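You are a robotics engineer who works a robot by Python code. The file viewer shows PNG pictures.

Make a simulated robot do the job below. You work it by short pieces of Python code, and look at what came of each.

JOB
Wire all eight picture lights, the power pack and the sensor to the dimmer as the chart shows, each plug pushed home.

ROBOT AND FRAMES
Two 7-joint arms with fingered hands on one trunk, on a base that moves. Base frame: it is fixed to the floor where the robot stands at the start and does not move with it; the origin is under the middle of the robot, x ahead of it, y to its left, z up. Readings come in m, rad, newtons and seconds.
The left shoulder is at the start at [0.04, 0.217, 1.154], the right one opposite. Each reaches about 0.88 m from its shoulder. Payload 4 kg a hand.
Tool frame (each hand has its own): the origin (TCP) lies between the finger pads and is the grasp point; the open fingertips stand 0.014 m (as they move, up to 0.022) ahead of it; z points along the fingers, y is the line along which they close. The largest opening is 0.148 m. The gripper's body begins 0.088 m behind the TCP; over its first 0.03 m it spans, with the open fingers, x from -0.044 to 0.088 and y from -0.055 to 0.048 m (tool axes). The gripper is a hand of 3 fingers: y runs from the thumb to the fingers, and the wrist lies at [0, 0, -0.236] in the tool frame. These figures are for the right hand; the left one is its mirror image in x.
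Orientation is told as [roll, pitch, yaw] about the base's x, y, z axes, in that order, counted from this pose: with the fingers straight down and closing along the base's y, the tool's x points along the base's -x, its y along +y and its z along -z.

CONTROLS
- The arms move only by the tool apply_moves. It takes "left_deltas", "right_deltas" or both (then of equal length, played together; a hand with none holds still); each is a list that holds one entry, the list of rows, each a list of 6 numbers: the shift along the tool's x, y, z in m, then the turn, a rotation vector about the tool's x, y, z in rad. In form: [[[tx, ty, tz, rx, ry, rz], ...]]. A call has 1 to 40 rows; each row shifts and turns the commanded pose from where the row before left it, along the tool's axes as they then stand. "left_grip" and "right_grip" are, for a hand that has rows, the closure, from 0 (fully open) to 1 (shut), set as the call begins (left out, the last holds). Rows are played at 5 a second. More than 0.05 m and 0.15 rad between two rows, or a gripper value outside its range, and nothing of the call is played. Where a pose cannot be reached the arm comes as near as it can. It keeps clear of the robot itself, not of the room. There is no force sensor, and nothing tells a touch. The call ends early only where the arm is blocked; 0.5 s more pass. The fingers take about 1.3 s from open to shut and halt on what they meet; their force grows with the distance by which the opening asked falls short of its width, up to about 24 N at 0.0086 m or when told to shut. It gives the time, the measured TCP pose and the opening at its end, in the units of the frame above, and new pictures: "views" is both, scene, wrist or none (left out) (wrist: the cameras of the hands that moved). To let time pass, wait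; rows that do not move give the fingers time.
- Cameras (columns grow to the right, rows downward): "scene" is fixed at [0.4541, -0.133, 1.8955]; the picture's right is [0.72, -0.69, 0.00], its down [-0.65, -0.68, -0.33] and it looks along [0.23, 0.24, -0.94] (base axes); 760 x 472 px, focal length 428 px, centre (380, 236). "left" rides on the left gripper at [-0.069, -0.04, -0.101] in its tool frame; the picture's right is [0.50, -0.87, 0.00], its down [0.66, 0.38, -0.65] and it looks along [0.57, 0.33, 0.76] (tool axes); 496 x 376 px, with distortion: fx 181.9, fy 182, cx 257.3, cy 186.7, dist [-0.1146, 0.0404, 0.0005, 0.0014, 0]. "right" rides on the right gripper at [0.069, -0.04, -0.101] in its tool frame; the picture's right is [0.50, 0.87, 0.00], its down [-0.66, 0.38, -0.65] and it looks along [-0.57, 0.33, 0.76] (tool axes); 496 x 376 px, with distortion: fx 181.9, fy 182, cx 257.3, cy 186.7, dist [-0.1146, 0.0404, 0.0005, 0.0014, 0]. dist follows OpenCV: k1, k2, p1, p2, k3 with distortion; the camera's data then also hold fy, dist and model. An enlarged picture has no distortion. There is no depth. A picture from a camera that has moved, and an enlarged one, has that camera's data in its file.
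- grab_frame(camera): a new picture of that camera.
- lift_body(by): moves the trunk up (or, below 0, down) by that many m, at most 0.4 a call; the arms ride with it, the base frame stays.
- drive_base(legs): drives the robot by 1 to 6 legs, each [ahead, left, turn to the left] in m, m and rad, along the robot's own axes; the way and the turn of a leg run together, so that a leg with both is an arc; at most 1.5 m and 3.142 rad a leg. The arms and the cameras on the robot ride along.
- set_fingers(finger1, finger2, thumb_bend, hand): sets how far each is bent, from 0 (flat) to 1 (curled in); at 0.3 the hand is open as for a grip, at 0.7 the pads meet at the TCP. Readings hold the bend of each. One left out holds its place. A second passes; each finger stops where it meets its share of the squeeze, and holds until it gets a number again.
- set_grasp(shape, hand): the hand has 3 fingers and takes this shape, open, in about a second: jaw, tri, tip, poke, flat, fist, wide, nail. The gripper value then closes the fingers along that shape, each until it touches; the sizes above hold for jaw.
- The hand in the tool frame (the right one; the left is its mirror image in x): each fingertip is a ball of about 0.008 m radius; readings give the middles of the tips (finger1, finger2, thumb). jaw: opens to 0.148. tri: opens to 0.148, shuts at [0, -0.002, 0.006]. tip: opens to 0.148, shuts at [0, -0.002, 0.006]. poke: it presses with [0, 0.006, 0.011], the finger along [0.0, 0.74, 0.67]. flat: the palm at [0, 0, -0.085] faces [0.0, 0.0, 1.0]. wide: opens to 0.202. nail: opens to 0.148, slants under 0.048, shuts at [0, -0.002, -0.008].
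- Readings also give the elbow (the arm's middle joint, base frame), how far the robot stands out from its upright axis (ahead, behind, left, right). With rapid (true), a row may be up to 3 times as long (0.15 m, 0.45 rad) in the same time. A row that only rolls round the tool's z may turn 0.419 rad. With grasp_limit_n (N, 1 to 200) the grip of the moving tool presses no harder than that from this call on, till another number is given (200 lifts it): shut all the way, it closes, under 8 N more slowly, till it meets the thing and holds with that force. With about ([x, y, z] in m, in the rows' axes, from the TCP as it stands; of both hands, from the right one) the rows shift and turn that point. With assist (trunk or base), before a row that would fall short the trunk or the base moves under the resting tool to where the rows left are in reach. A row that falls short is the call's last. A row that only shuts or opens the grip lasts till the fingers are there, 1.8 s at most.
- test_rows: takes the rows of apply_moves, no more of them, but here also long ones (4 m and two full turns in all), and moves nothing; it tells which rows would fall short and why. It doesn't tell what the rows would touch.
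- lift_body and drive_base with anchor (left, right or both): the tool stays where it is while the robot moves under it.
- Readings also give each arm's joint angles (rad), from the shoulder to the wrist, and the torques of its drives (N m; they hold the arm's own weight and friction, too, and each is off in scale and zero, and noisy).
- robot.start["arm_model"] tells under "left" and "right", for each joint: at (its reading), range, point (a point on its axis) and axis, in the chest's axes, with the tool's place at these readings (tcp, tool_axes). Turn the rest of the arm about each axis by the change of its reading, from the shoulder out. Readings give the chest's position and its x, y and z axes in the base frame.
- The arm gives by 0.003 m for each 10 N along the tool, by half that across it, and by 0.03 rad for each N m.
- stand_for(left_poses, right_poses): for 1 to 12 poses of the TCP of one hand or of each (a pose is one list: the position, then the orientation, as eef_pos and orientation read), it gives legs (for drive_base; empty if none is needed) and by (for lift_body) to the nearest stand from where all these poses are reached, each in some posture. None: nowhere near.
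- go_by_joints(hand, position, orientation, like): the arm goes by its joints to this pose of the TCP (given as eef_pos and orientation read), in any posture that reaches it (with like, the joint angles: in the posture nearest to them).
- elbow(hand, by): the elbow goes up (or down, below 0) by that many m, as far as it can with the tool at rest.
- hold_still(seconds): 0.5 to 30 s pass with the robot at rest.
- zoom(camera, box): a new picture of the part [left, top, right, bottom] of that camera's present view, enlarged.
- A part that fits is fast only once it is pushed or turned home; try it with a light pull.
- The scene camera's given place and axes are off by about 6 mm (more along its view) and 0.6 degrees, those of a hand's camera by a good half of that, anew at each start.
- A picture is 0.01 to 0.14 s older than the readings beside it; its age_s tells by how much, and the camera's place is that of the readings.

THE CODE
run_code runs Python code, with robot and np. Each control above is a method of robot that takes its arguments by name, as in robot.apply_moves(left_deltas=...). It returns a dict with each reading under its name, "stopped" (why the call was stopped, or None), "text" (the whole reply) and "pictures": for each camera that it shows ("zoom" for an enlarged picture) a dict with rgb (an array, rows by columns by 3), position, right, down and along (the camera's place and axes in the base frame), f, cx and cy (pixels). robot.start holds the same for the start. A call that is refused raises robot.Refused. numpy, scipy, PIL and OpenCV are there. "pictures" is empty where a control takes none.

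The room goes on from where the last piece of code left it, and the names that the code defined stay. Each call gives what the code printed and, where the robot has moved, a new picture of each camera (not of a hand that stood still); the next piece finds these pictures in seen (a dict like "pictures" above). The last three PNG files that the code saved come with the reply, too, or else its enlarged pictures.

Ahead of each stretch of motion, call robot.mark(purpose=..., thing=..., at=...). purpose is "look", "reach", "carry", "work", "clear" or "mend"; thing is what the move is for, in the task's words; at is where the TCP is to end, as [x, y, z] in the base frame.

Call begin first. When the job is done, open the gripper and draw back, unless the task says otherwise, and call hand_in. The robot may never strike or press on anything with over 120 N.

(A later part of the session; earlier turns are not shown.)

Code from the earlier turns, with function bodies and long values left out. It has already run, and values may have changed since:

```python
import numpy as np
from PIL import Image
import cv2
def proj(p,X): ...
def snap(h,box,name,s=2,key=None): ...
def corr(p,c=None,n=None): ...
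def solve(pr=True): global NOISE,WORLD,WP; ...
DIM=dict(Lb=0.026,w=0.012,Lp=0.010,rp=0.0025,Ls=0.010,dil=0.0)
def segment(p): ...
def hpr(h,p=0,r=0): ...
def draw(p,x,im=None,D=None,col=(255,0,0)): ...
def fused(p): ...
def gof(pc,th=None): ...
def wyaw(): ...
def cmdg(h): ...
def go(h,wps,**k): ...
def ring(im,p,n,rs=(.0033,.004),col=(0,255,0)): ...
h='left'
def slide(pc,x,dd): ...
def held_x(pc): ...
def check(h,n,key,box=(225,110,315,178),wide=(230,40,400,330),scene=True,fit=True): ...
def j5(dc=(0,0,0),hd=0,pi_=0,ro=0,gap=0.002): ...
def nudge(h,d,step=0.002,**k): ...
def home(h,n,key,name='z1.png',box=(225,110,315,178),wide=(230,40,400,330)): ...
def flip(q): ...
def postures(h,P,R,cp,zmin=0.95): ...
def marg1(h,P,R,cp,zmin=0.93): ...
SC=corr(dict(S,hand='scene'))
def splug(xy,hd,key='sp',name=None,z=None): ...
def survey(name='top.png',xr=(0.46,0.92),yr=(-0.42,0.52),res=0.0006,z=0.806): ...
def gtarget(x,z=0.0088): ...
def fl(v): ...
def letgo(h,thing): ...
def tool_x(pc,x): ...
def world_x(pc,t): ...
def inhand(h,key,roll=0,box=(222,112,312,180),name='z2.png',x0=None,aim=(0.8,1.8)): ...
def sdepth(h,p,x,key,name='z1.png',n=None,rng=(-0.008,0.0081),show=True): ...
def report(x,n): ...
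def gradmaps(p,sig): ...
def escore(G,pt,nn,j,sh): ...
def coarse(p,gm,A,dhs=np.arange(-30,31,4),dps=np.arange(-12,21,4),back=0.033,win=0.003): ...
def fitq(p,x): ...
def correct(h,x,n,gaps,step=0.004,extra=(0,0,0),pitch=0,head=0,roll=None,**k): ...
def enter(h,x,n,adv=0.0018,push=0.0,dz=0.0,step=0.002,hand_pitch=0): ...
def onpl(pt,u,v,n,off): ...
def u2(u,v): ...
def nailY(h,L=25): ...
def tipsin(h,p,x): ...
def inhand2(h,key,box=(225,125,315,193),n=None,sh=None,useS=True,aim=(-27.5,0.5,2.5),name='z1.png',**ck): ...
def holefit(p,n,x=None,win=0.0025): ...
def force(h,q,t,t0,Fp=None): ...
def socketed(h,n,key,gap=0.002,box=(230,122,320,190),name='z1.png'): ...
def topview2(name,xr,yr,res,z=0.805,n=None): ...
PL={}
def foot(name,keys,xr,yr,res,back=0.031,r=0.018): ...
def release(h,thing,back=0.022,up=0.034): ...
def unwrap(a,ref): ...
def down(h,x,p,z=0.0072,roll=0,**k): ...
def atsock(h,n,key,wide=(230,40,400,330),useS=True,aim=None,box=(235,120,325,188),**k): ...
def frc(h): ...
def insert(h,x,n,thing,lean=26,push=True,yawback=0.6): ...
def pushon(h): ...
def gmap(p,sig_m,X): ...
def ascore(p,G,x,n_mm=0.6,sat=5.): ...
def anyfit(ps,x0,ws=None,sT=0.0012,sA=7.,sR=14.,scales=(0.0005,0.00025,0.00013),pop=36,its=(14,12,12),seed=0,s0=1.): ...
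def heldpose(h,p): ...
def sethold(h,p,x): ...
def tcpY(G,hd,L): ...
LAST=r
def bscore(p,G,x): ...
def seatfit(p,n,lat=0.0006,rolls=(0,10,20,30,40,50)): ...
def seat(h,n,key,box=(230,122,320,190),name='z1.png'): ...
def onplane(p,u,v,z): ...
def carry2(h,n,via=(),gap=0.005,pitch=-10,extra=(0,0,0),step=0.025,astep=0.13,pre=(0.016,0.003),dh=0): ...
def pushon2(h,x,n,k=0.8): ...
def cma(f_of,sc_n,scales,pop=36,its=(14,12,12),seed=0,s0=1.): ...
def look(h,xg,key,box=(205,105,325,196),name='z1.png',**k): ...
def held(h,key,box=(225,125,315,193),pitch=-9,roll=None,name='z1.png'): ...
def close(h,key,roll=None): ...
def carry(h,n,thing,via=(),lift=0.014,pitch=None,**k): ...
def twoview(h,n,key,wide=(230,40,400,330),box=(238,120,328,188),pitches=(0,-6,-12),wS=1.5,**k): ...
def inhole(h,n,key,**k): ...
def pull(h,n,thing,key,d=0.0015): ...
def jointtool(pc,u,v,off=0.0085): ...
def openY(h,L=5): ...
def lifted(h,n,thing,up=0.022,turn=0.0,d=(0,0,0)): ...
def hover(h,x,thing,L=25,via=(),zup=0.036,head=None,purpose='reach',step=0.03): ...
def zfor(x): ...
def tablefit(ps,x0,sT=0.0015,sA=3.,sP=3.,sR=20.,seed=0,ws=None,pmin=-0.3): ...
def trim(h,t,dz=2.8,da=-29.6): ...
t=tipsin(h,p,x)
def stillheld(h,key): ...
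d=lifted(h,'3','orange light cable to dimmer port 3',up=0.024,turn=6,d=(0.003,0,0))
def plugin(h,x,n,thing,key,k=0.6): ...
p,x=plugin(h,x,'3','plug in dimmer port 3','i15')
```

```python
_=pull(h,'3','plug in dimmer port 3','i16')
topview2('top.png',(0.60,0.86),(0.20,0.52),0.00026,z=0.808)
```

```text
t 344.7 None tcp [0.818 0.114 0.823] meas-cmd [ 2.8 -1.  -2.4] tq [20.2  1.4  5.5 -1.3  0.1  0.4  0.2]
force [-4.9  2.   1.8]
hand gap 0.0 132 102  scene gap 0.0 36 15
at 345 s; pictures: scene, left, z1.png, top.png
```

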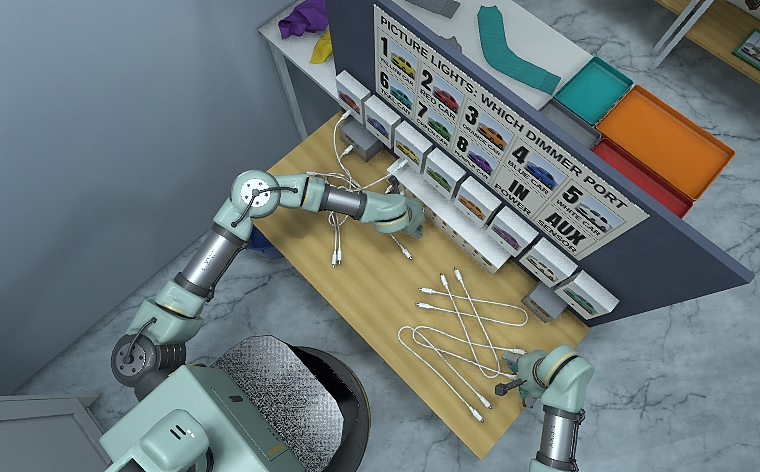

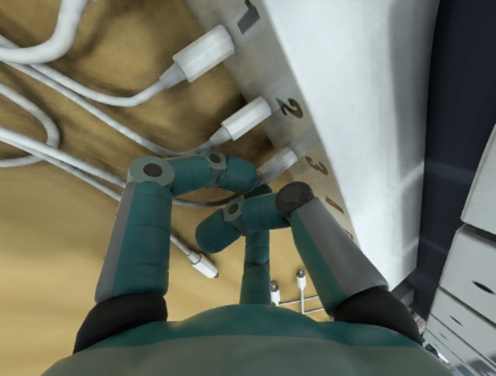

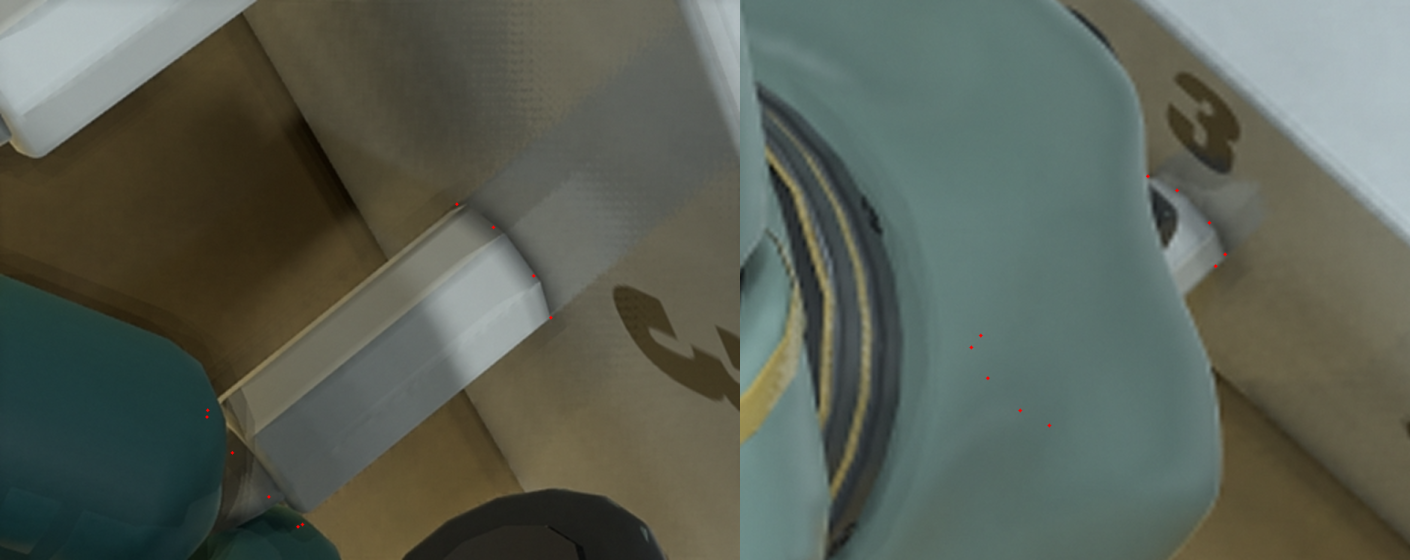

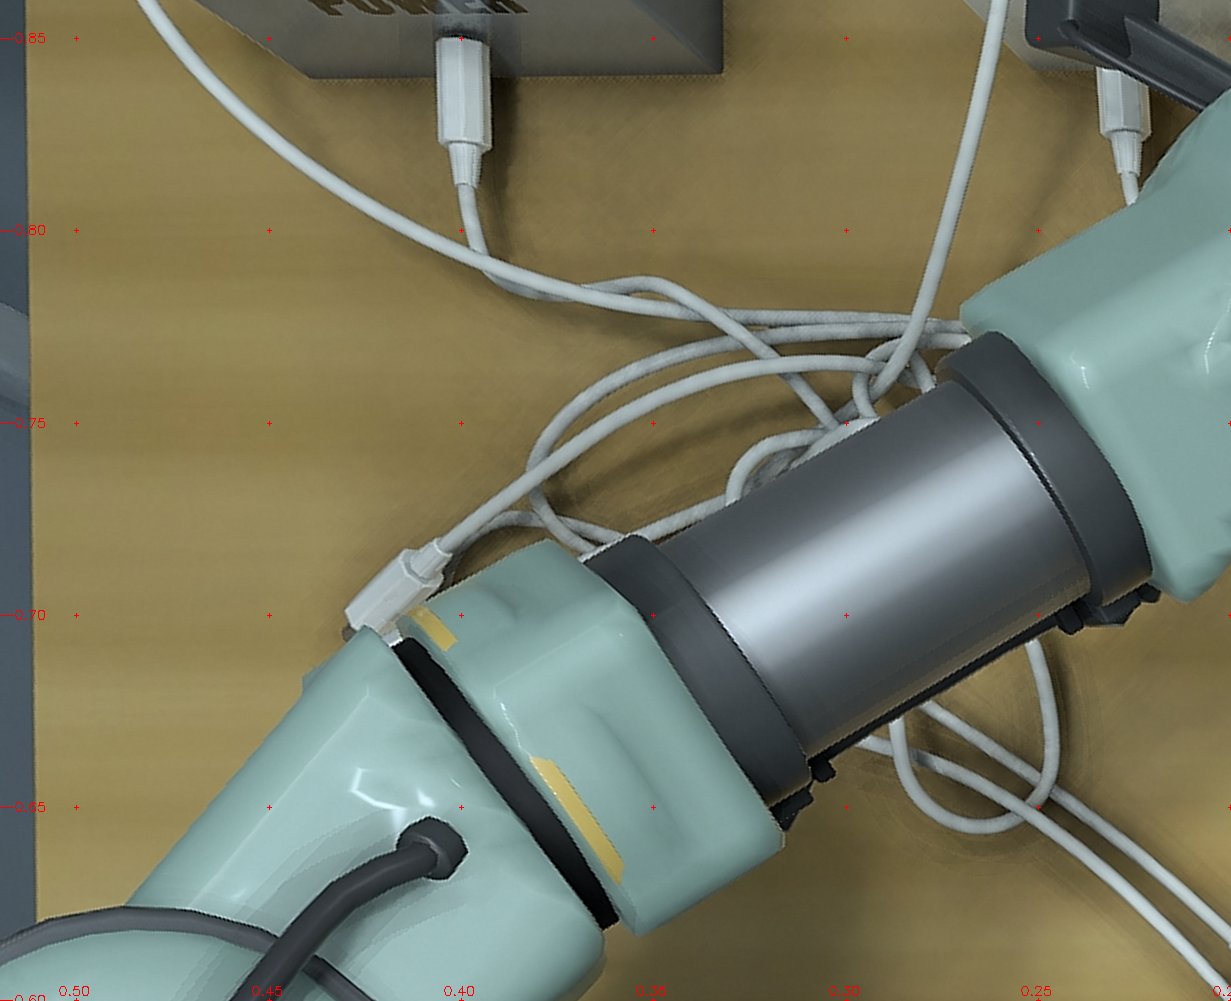

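```python
r=release(h,'plug in dimmer port 3')
PL['A1']=np.array([0.697,0.427,0.8074,128,10,0.])
r=hover(h,PL['A1'],'plug for the blue light',zup=0.046,via=[(np.array([0.735,0.165,0.888]),28,0,0,0.03),(np.array([0.695,0.29,0.895]),80,0,0,0.04)])
pw=fused(snap(h,(150,80,350,230),'z1.png',s=2,key='j1'))
uv=proj(SC,np.array([0.70,0.415,0.81]))[0];b=corr(snap('scene',[uv[0]-24,uv[1]-15,uv[0]+24,uv[1]+15],'z2.png',s=1.3,key='j1s'))
_=seat(None,'3','j1r',name=None)
```

```text
bend [0.67, 0.66, 1.0] r [0.015 0.017 0.028] z [ 0.004  0.004 -0.039] pair dist 0.0487
t 351.1 left stop None G [0.717 0.4   0.856] hpr [128.2   0.   -0.2] meas-cmd mm [-0.5 -0.8 -0.2] [ 0.19  0.02 -0.23] q [ 1.82  0.5  -2.23  0.9  -2.    2.04  1.83] tq [20.3  0.   4.  -2.7 -0.3 -0.   0.2]
bend [0.71, 0.71, 1.0] r [0.016 0.015 0.028] z [-0.007 -0.008 -0.04 ] pair dist 0.0402
elbow [0.4955, 0.3716, 1.1274]
scene gap 0.25 168 142
at 352 s; pictures: scene, left, z1.png, z2.png
```

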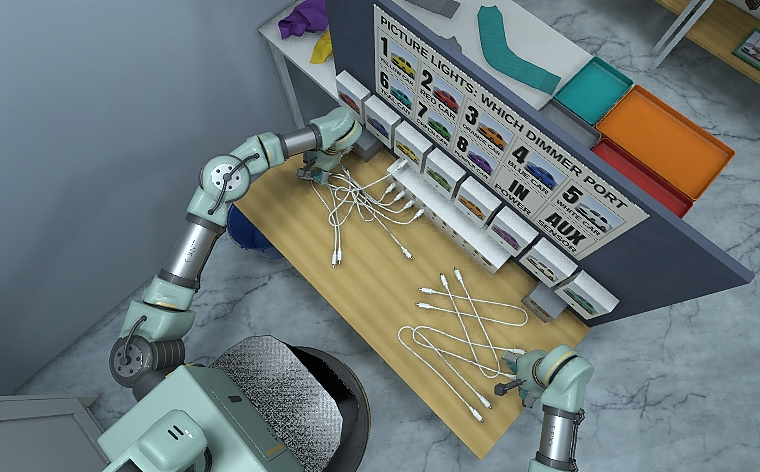

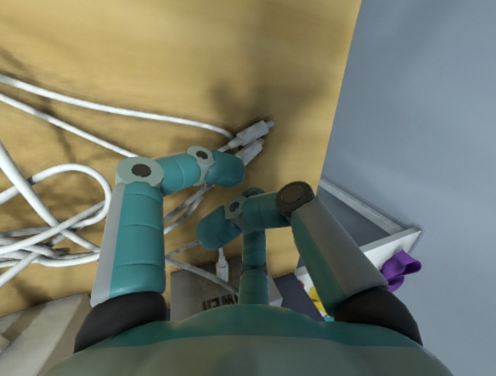

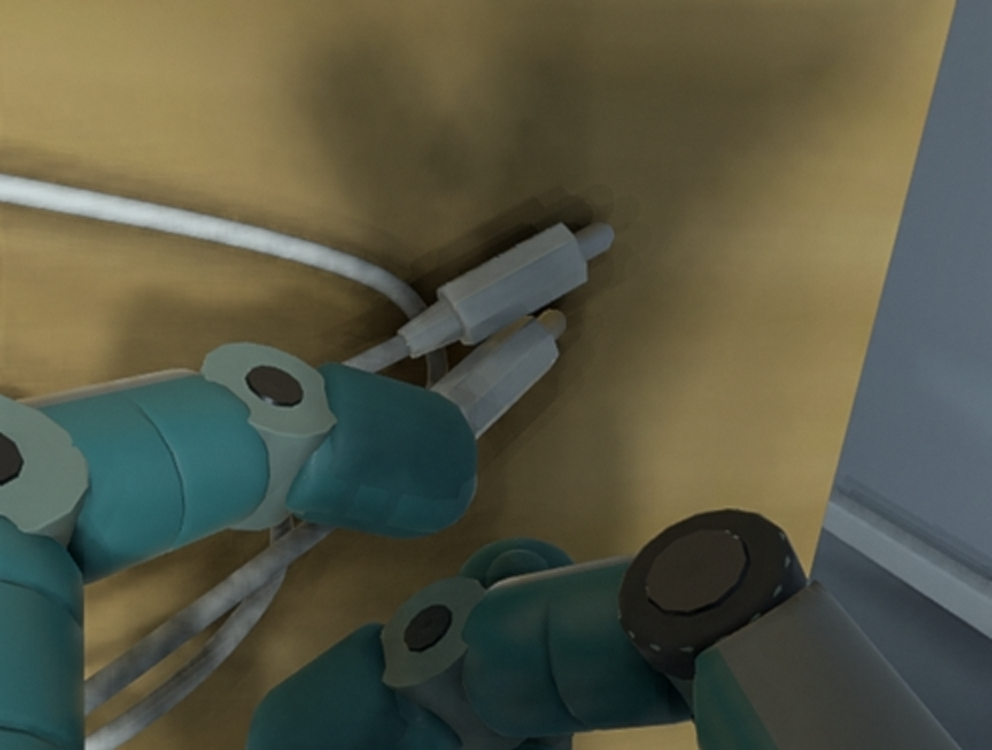

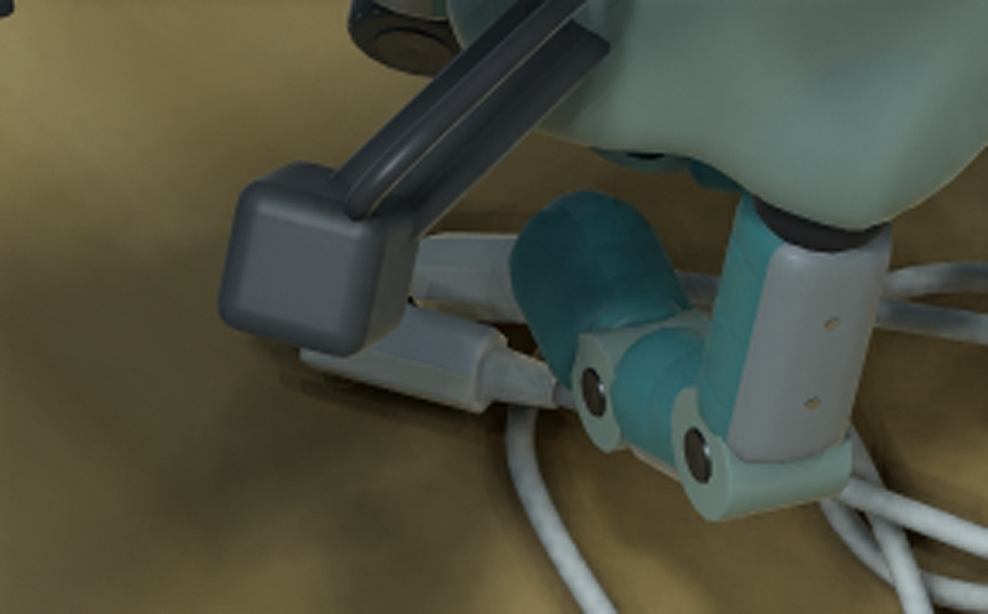

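```python
def guess(pw,f,r,zr=0.8085):
    a=onplane(pw,*f,0.8074);c=onplane(pw,*r,zr);return np.r_[a,np.degrees(np.arctan2(*(a-c)[[1,0]])),np.degrees(np.arcsin((zr-0.8074)/0.0257)),0]
g2=guess(pw,(576,250),(455,316),0.809);g1=guess(pw,(542,340),(450,420),0.813);print(g1,g2)
p=fused(snap(h,(215,105,305,173),None,s=2,key='j2'));im=p['rgb'].copy()
for k,g in(('A1',g1),('A2',g2)):
    R_=[tablefit([p],g,seed=s,sP=6,sA=5,sT=0.002) for s in(0,1,2)]
    for a in R_:print(k,a[0].round(4).tolist(),a[1])
    PL[k]=max(R_,key=lambda a:a[1][0])[0];im=draw(p,PL[k],im)
Image.fromarray(im).save('z1.png');Image.fromarray(draw(b,PL['A2'],draw(b,PL['A1']))).save('z2.png')
topview2('top.png',(0.56,0.86),(0.02,0.42),0.0003,z=0.808)
```

```text
[  0.7     0.428   0.807 124.699  12.586   0.   ] [  0.683   0.433   0.807 117.246   3.569   0.   ]
A1 [0.6989, 0.4275, 0.8074, 131.4067, 4.9677, -3.5213] [136]
A1 [0.6989, 0.4275, 0.8074, 131.4545, 4.8304, -4.0189] [136]
A1 [0.7005, 0.4262, 0.8074, 119.6531, 26.419, 9.8464] [165]
A2 [0.6839, 0.4323, 0.8074, 118.8134, 0.2958, -17.1573] [219]
A2 [0.6839, 0.4322, 0.8074, 118.5517, 0.81, 28.047] [222]
A2 [0.6839, 0.4322, 0.8074, 118.5253, 0.7796, -16.9412] [222]
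at 352 s; pictures: z1.png, z2.png, top.png
```

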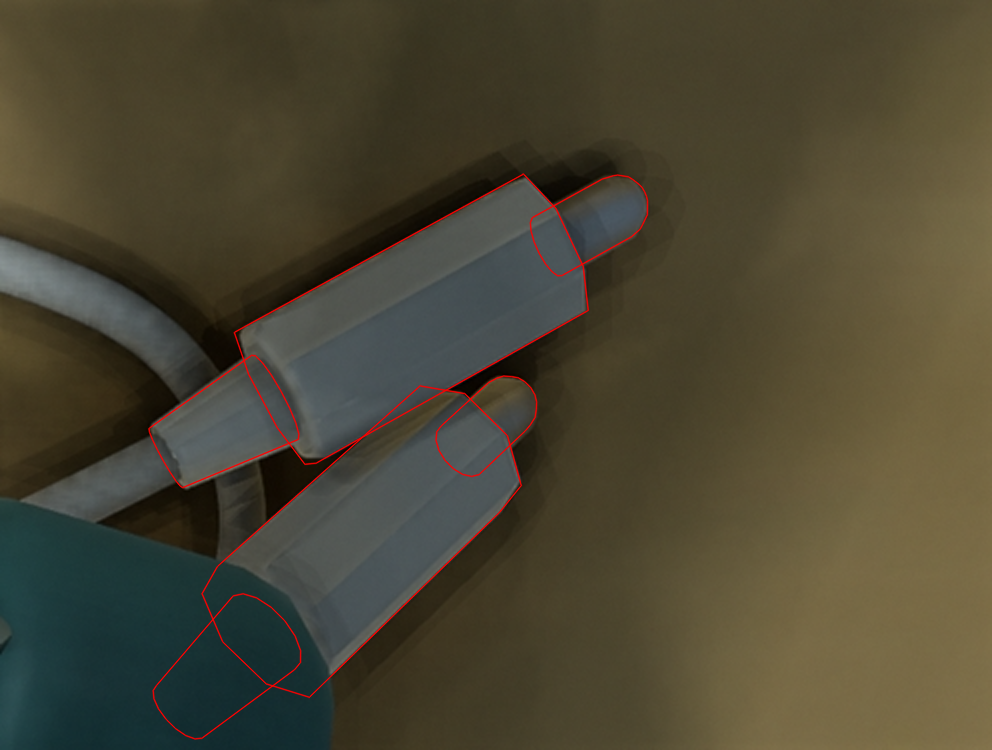

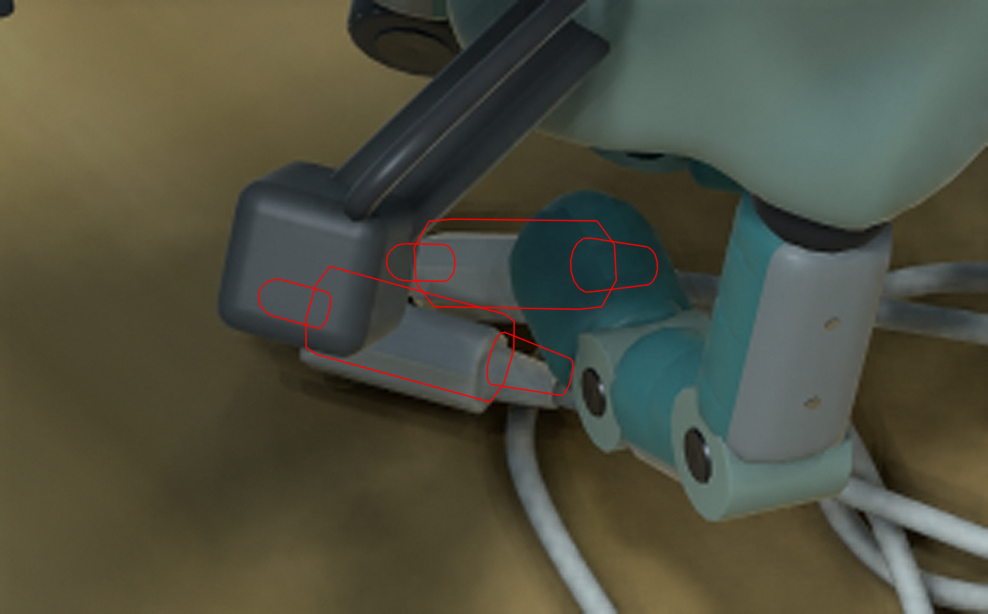

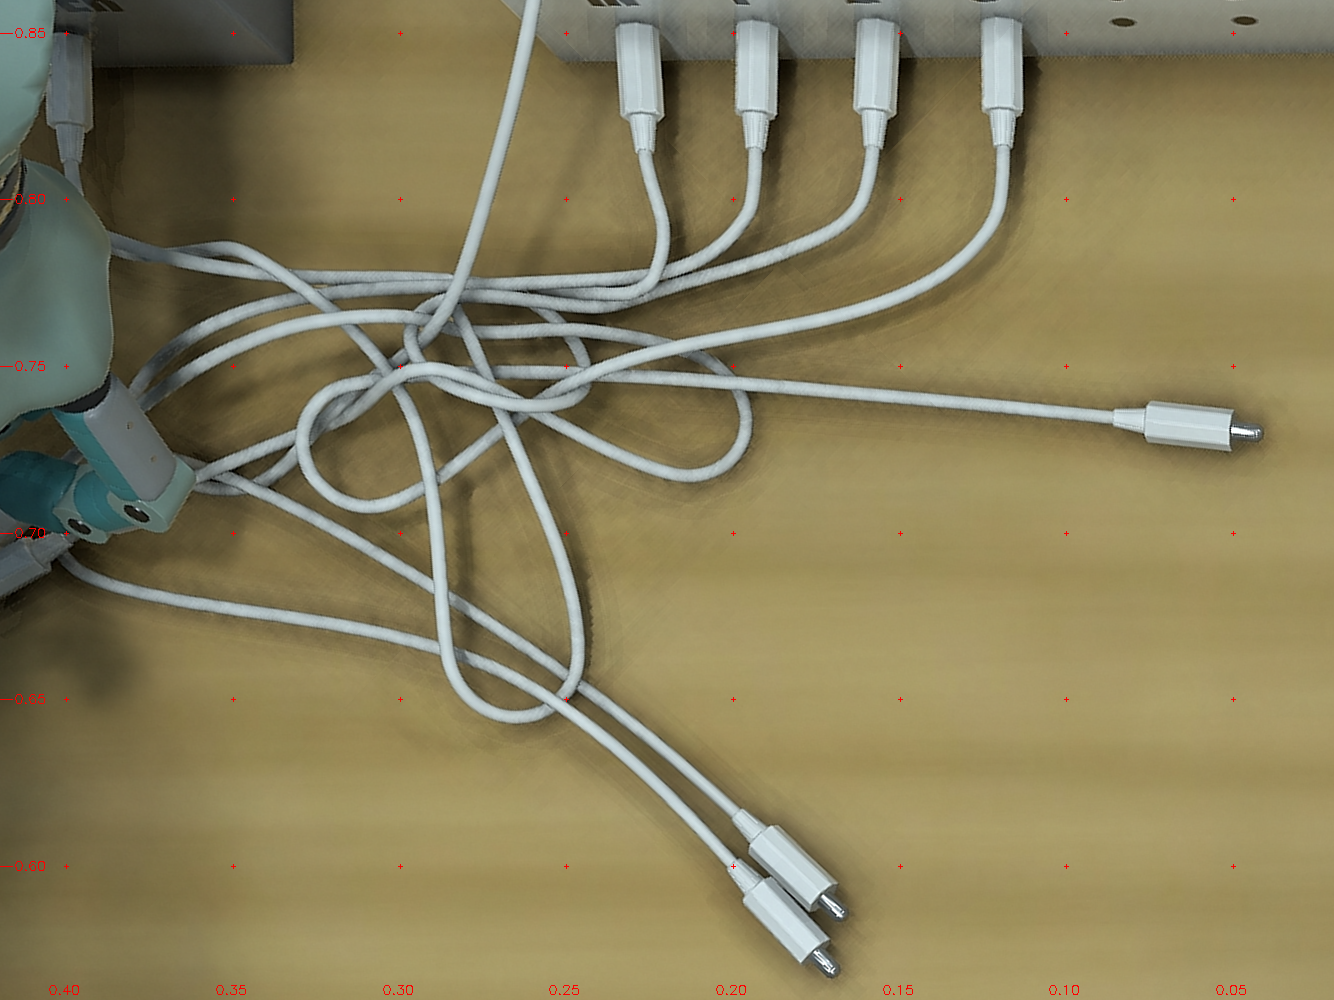

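```python
def tgt3(x,dz=0.0028,back=0.0296):
    W=hpr(x[3],x[4]);return x[:3]-back*W[:,0]+(dz+0.0012)*W[:,2]
x=PL['A1'].copy();x[2]=0.807;pj2=p;Gc,ec=cmdg(h);Gm,em=gof(p);off=0.7*(Gc-Gm);G=tgt3(x)+off;print(G,off)
r=go(h,[(G+[0,0,0.013],x[3]+1,17,0,0.012)],astep=0.1)
p=fused(snap(h,(215,105,325,190),None,s=2,key='j3'))
for ps in([p],[p,pj2]):
    R_=[tablefit(ps,x,seed=s,sP=5,sA=4) for s in(0,1)]
    for a in R_:print(a[0].round(4).tolist(),a[1])
    if len(ps)==1:x1=max(R_,key=lambda a:a[1][0])[0]
x=x1;Image.fromarray(draw(p,x)).save('z1.png');tipsin(h,p,x)
b=corr(snap('scene',[uv[0]-24,uv[1]-15,uv[0]+24,uv[1]+15],None,s=1.3,key='j3s'));Image.fromarray(draw(b,PL['A2'],draw(b,x))).save('z2.png')
```

```text
[0.714 0.406 0.823] [ 0.001  0.001 -0.001]
t 353.8 left stop None G [0.713 0.406 0.836] hpr [120.5  16.7  -0.4] meas-cmd mm [-1.3 -0.2  0.1] [-0.2  -0.25 -0.42] q [ 1.8   0.75 -2.03  1.15 -1.94  1.77  1.91] tq [17.4 -0.7  5.7 -2.3 -0.  -0.   0.2]
[0.7009, 0.4263, 0.807, 119.8599, 26.174, 10.0549] [183]
[0.7008, 0.4264, 0.807, 120.1221, 24.9737, 20.5009] [180]
[0.7007, 0.4263, 0.807, 119.7599, 26.4016, 8.6102] [172, 159]
[0.7007, 0.4263, 0.807, 119.8285, 26.1875, 8.6184] [174, 157]
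tips in plug frame [[-34.4, 13.9, 13.0], [-34.1, -12.3, 14.1]]
at 354 s; pictures: scene, left, z1.png, z2.png
```

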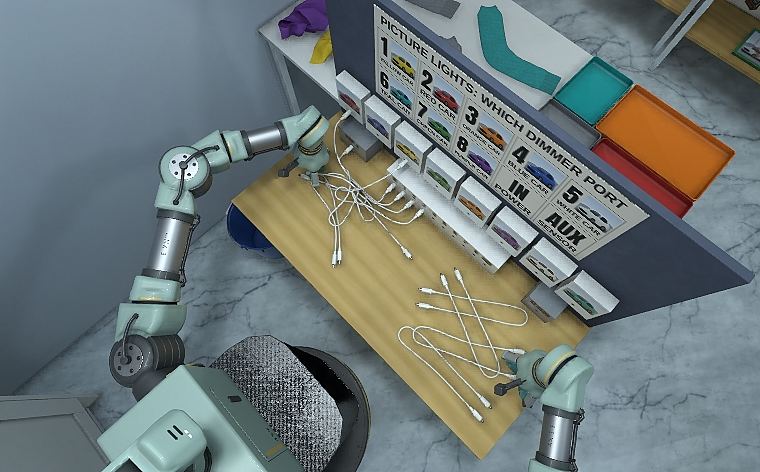

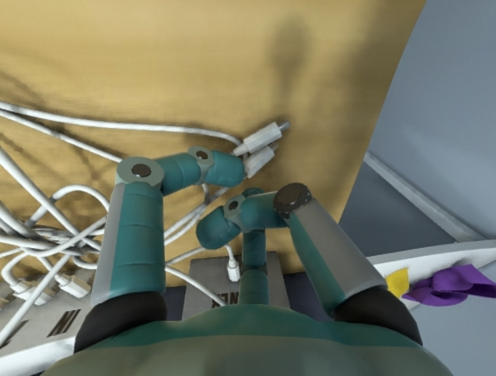

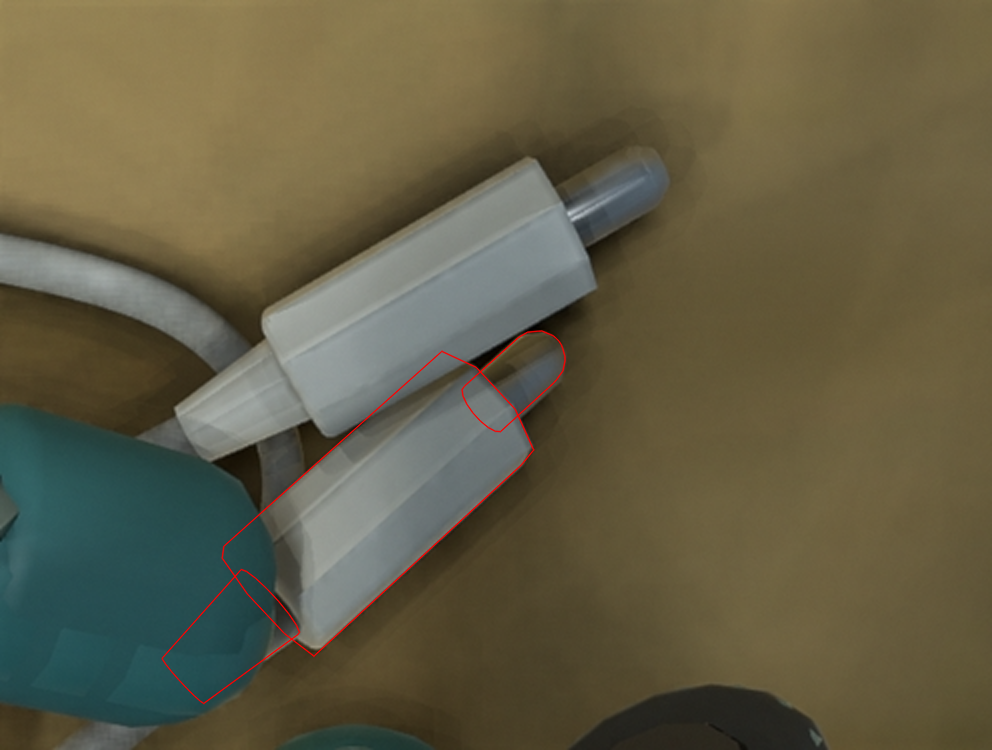

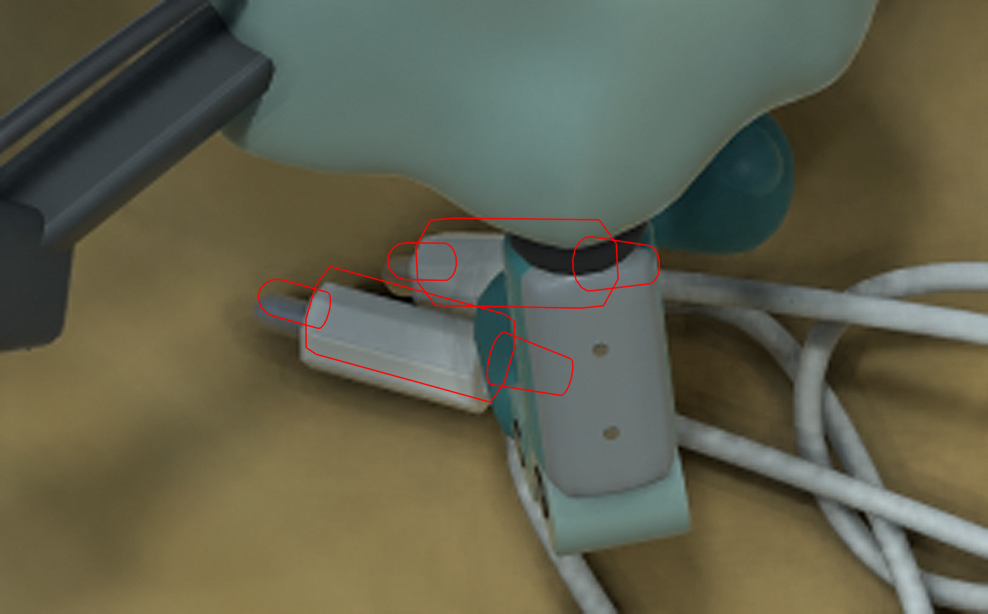

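```python
def trim(h,t,x,dz=2.8,da=-29.6,step=0.004,**k):
    G,e=cmdg(h);m=t.mean(0);d=np.array([da-m[0],-m[1],dz-m[2]])*1e-3;print('trim',(d*1e3).round(1));return go(h,[(G+hpr(x[3],x[4])@d,*e,step)],**k)
t0=np.array(LAST[h+'_joint torques']);r=trim(h,tipsin(h,p,x),x);print('force',force(h,r[h+'_joint angles'],r[h+'_joint torques'],t0))
p,x=look(h,x,'j4',box=(215,115,325,198),sP=2);t=tipsin(h,p,x)
```

```text
tips in plug frame [[-34.4, 13.9, 13.0], [-34.1, -12.3, 14.1]]
trim [  4.6  -0.8 -10.7]
t 355.2 left stop None G [0.713 0.405 0.824] hpr [120.6  16.8  -0.4] meas-cmd mm [-1.8 -0.3 -0.6] [-0.03 -0.19 -0.42] q [ 1.77  0.75 -2.02  1.14 -1.94  1.75  1.92] tq [17.8 -0.2  5.4 -2.  -0.1  0.   0.1]
force [-0.3  0.3  0.2]
hand plug [0.6999, 0.4263, 0.807, 120.6604, 24.9463, 15.7128] [[176], [176]] vs guess [-0.9 -0.1  0.   0.8 -1.2  0. ]
tips in plug frame [[-29.1, 13.1, 2.2], [-29.2, -13.1, 3.1]]
at 355 s; pictures: scene, left, z1.png
```

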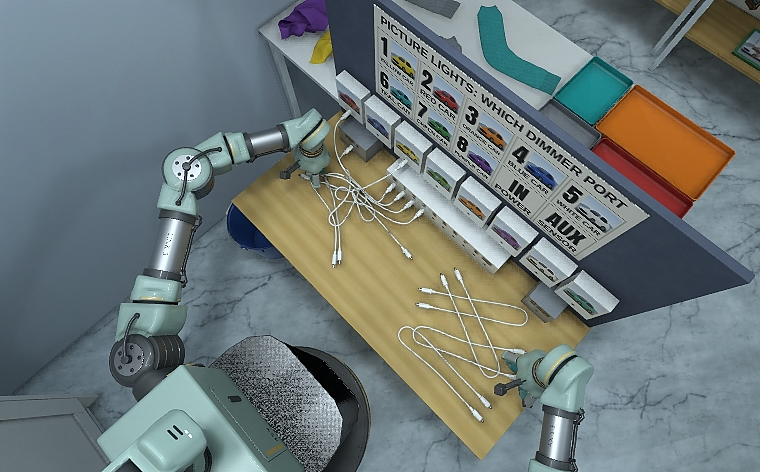

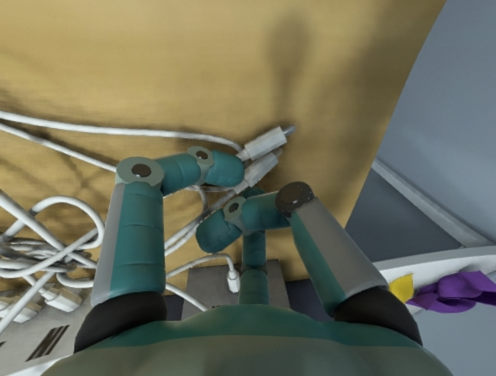

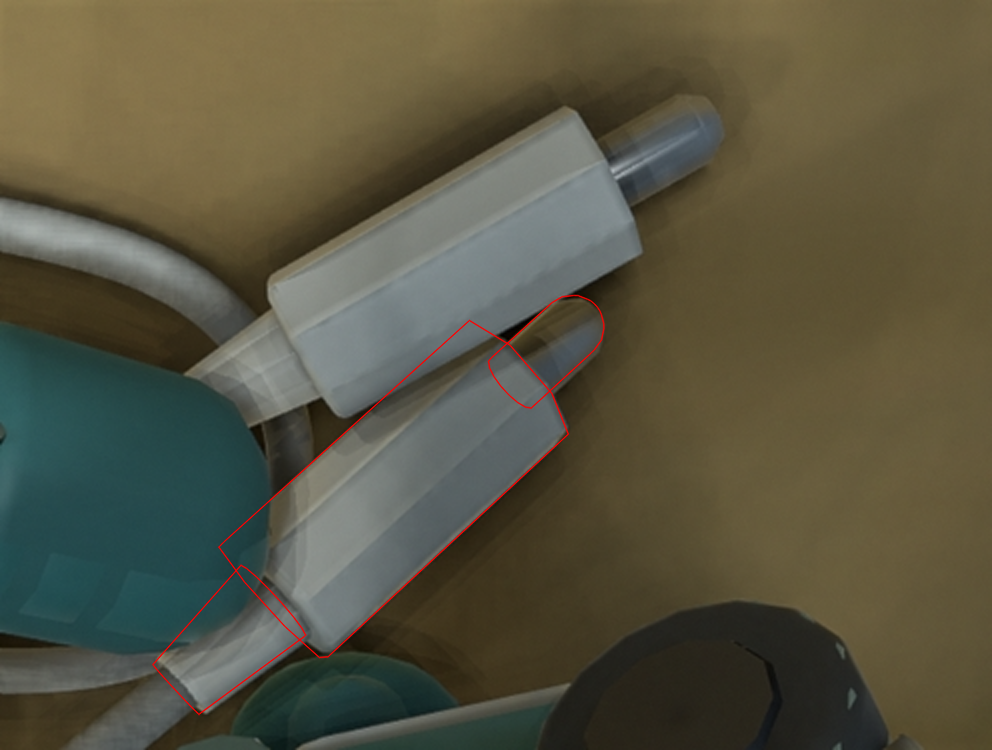

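```python
p,x=close(h,'j5',roll=x[5])
```

```text
bend [0.75, 0.75, 1.0] r [0.008 0.009 0.028] z [-0.011 -0.011 -0.04 ] pair dist 0.0405
[[-0.0081, 0.0007, -0.0114], [0.009, 0.002, -0.0112]] tip distance 17.2
score [[199], [199]] slide 0.0 in hand: yaw,pitch [ -3.1 -20.8] tips [[-30.4, 9.9, 4.3], [-30.8, -7.2, 4.0]]
at 356 s; pictures: scene, z1.png
```

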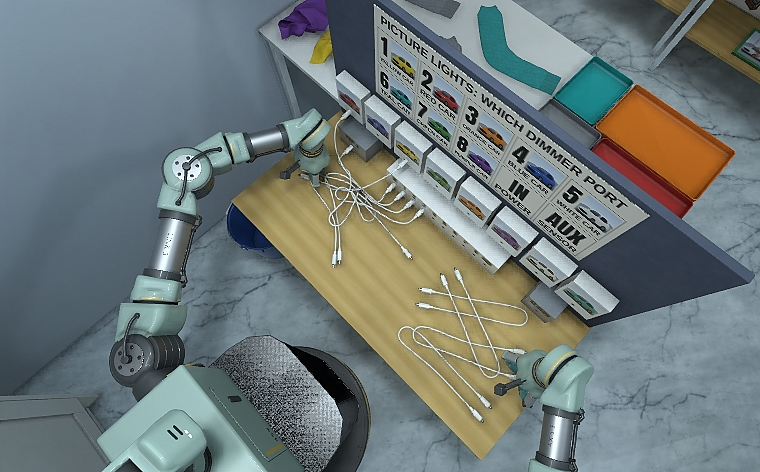

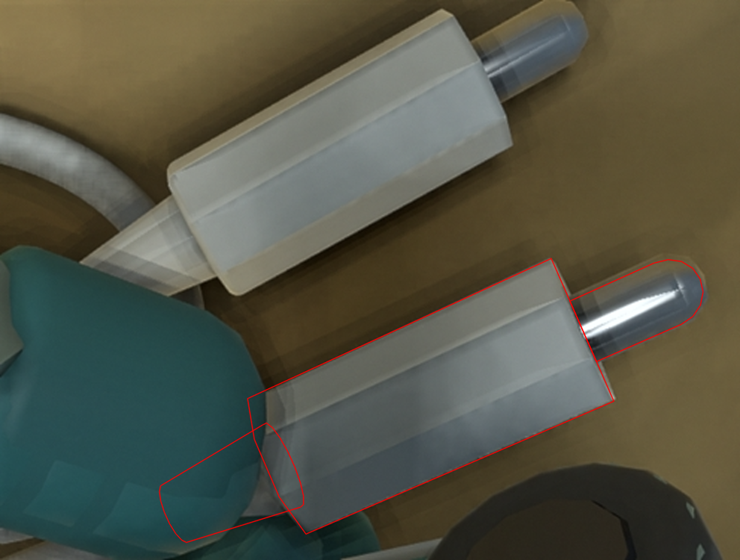

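```python
r=carry(h,'blue','cable for the blue light',via=[((0.728,0.392,0.882),72),((0.795,0.337,0.915),22)],gap=0.006,pitch=-17,lift=0.012);frc(h)
p,x=twoview(h,'blue','j6',pitches=(3,-3,-9))
```

```text
t 360.9 left stop None G [0.862 0.322 0.916] hpr [  0.5 -17.4   0.2] meas-cmd mm [-1.4 -0.7 -1.3] [-0.18 -0.41  0.23] q [ 1.86  0.59 -1.98  1.05 -1.81  1.35  0.13] tq [19.4 -0.6  5.6 -2.1 -0.2 -0.4  0.2]
[[-0.0071, 0.003, -0.0108], [0.0081, 0.003, -0.0112]] tip distance 15.2 elbow [0.4766, 0.397, 1.1389]
force [ 1.6 -0.2  1.1]
locate [-0.4 -0.2 -0.1] hole [ 0. -0.  0.] 630 scene hole [ 0.1 -0.   0. ] 624
 mono [207] -17.9 slide 1.0 both [205, 39] 262 mid [-32.5   1.6   4.5] tip-socket [-7.6  0.2 -2.1] F-socket [-16.5  -0.1  -4.8] head,pitch 1.7 -16.8
 mono [209] -17.6 slide 1.0 both [205, 40] 264 mid [-32.5   1.5   4.7] tip-socket [-7.7  0.1 -1.9] F-socket [-16.6  -0.1  -4.6] head,pitch 1.4 -17.4
 mono [210] -19.7 slide 1.8 both [202, 39] 258 mid [-32.1   2.1   5.4] tip-socket [-8.   0.5 -1.3] F-socket [-16.8   0.1  -4.4] head,pitch 2.8 -19.3
in hand: yaw,pitch [ -1.5 -20.9] tips [[-32.6, 9.1, 4.6], [-32.3, -6.1, 4.8]]
tip-socket [-7.7  0.1 -1.9] F-socket [-16.6  -0.1  -4.6] head,pitch 1.4 -17.4
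at 361 s; pictures: scene, left, z1.png
```

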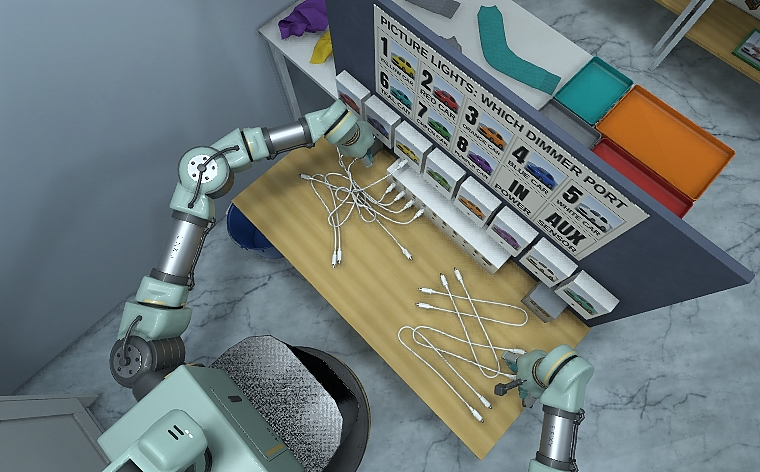

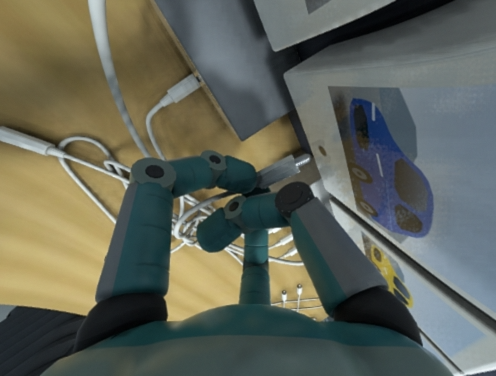

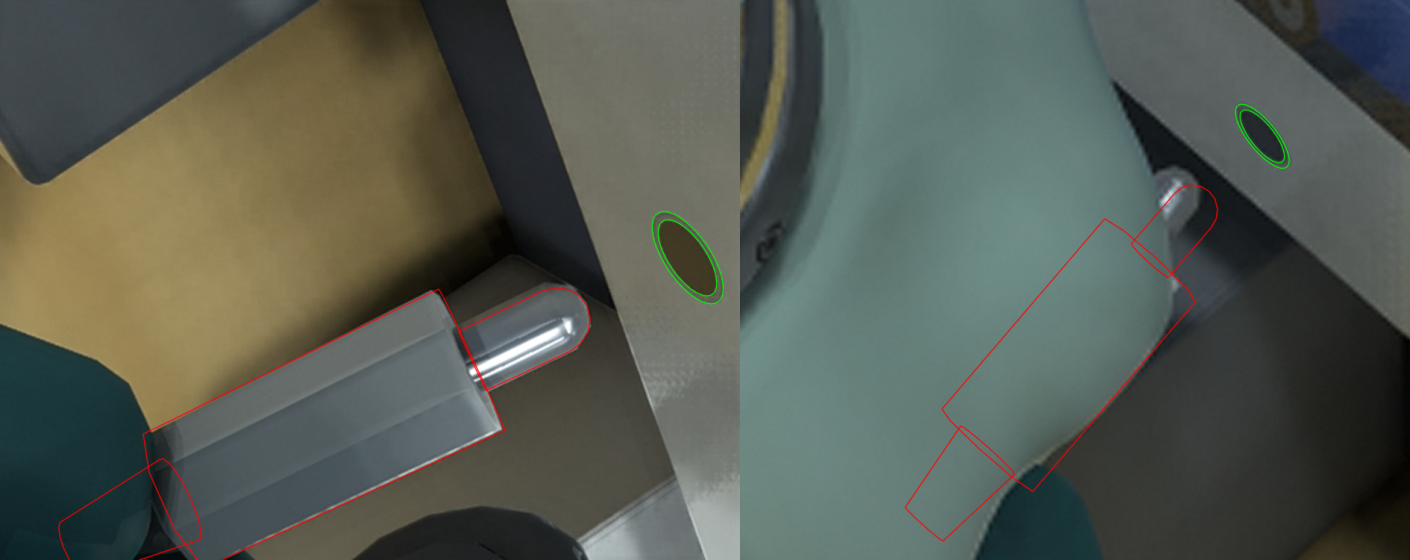

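```python
def gmap(p,sig_m,X):
    mpp=np.linalg.norm(X-p['position'])/p['f'];sig=max(sig_m/mpp,1.0);key='_g%.2f'%sig
    if key not in p:
        lab=cv2.GaussianBlur(cv2.cvtColor(p['rgb'].astype(np.float32)/255,cv2.COLOR_RGB2Lab),(0,0),sig);ok=segment(p)[1].astype(np.uint8)
        if p['hand']=='scene':ok=cv2.erode(ok,cv2.getStructuringElement(cv2.MORPH_ELLIPSE,(25,25)))
        ok=ok.astype(np.float32)
        p[key]=np.stack([cv2.Sobel(lab[...,c],cv2.CV_32F,dx,1-dx,ksize=3)/8*sig*2.5*ok*w for c,w in((0,1),(1,1),(2,1.5)) for dx in(1,0)],-1)
    return p[key]
p,x=twoview(h,'blue','j7',pitches=(0,-5),wS=2.5)
```

```text
locate [-0.4 -0.2 -0.1] hole [ 0. -0.  0.] 630 scene hole [ 0.1 -0.   0. ] 623
 mono [202] -17.4 slide 2.2 both [193, 10] 215 mid [-32.7   2.2   5.5] tip-socket [-7.1 -0.6 -3.1] F-socket [-16.   -0.8  -5.8] head,pitch 1.4 -16.6
 mono [203] -17.7 slide 2.2 both [193, 9] 212 mid [-32.5   2.4   5.6] tip-socket [-7.3 -0.4 -3. ] F-socket [-16.2  -0.7  -5.7] head,pitch 1.9 -17.1
in hand: yaw,pitch [ -1.5 -20. ] tips [[-32.9, 9.8, 5.4], [-32.5, -5.4, 5.6]]
tip-socket [-7.1 -0.6 -3.1] F-socket [-16.   -0.8  -5.8] head,pitch 1.4 -16.6
at 361 s; pictures: z1.png
```

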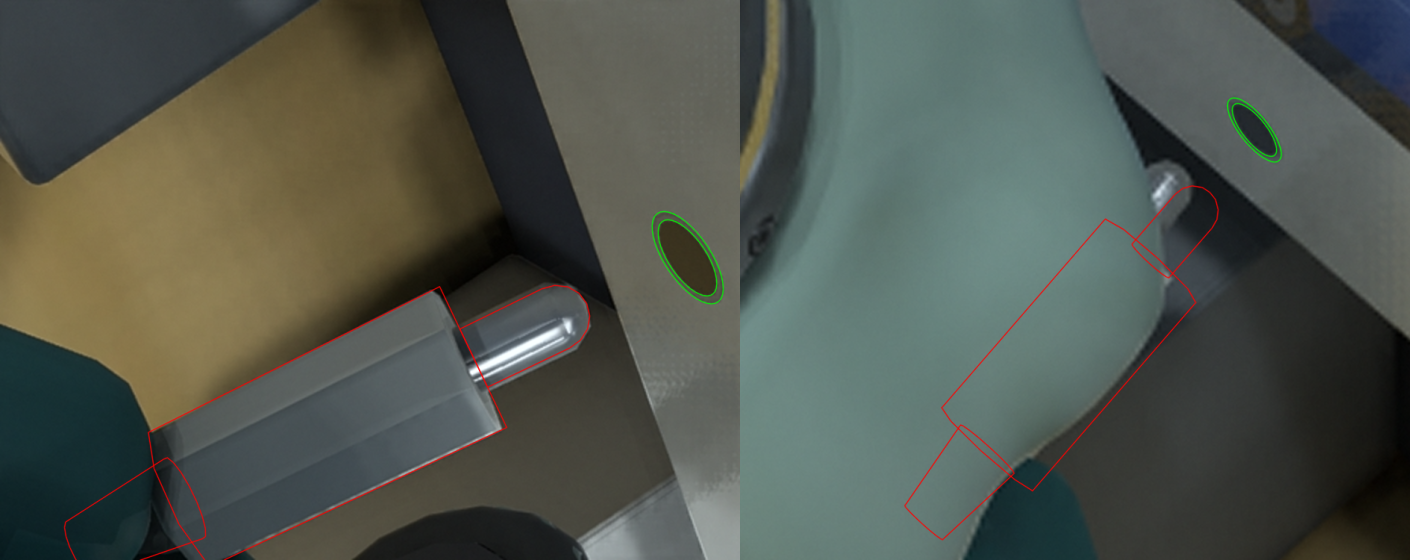

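```python
def show2(p,x,n,b=None,c=None):
    b=b or SB_;im=ring(draw(b,x),b,n);c=proj(b,x[:3])[0].astype(int) if c is None else c;im=im[max(0,c[1]-330):c[1]+380,max(0,c[0]-520):c[0]+330]
    Image.fromarray(np.hstack([cv2.resize(ring(draw(p,x),p,n),(740,560),interpolation=cv2.INTER_AREA),cv2.resize(im,(int(im.shape[1]*560/im.shape[0]),560),interpolation=cv2.INTER_AREA)])).save('z1.png')
def fixtip(h,p,x,n,uv,share=0.5):
    """uv: middle of the pin's round end as seen in z1.png"""
    b=SB_;c=proj(b,x[:3])[0].astype(int);y0=max(0,c[1]-330);x0=max(0,c[0]-520);s=(min(c[1]+380,b['rgb'].shape[0])-y0)/560;q=np.array([x0+(uv[0]-740)*s,y0+uv[1]*s])
    u=hpr(x[3],x[4])[:,0];T=x[:3]+0.0068*u;K=x[:3]-0.032*u;un=lambda X:(X-p['position'])/np.linalg.norm(X-p['position'])
    ds=np.arange(-0.008,0.008,0.0001);e=np.linalg.norm(proj(b,T+ds[:,None]*un(T))-q,axis=1);i=e.argmin();print('slide',round(ds[i]*1e3,1),'miss px',round(e[i],1))
    T=T+ds[i]*un(T);K=K+share*ds[i]*un(K);u=(T-K)/np.linalg.norm(T-K);x=np.r_[T-0.0068*u,np.degrees(np.arctan2(u[1],u[0])),-np.degrees(np.arcsin(u[2])),x[5]]
    sethold(h,p,x);report(x,n);show2(p,x,n);return x
x=fixtip(h,p,x,'blue',(1167,184))
```

```text
slide -4.7 miss px 1.7
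in hand: yaw,pitch [  0.8 -23. ] tips [[-32.2, 8.6, 3.5], [-32.4, -6.6, 3.8]]
tip-socket [-8.6  2.1  0.6] F-socket [-17.4   1.6  -2.5] head,pitch 3.6 -19.6
at 361 s; pictures: z1.png
```

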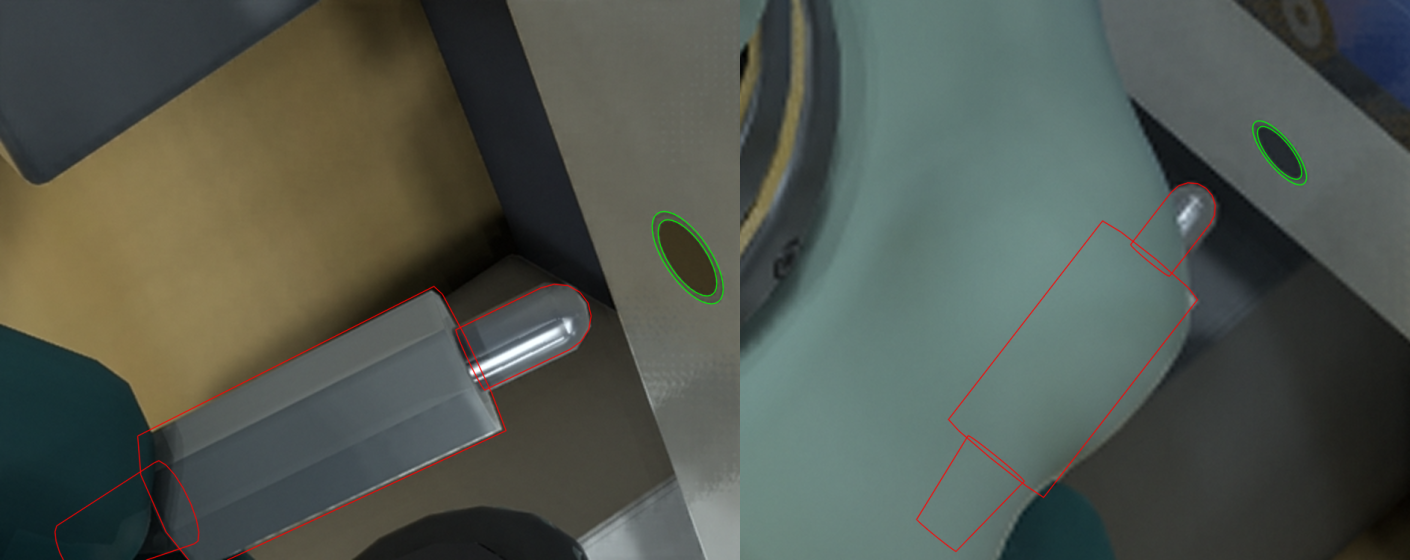

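```python
p,x=plugin(h,x,'blue','plug in the blue light','j8',k=0.5)
```

```text
lean now 21.6 hand heading 2.9
t 363.8 None tcp [0.847 0.324 0.914] meas-cmd [-3.1 -0.3 -3. ] tq [22.4 -0.9  7.1 -2.9 -0.7 -1.4  0.2]
[[-0.0069, 0.0051, -0.0105], [0.0086, 0.0061, -0.0098]]
force [ 3.3 -0.1  3.8]
locate [ 0.9 -0.   0.2] hole [-1.5  0.9 -0.7] 453 scene hole [-0.  0.  0.] 416
 mono [211] -5.7 slide -1.4 both [205, 59] 287 mid [-33.7   0.3   2.8] tip-socket [1.8 1.1 1.6] F-socket [-7.5  1.2  0.6] head,pitch -0.3 -6.2
in hand: yaw,pitch [-0.6 -5.6] tips [[-33.5, 8.0, 3.4], [-34.0, -7.5, 2.2]]
tip-socket [1.8 1.1 1.6] F-socket [-7.5  1.2  0.6] head,pitch -0.3 -6.2
not pushed
at 364 s; pictures: scene, left, z0.png
```

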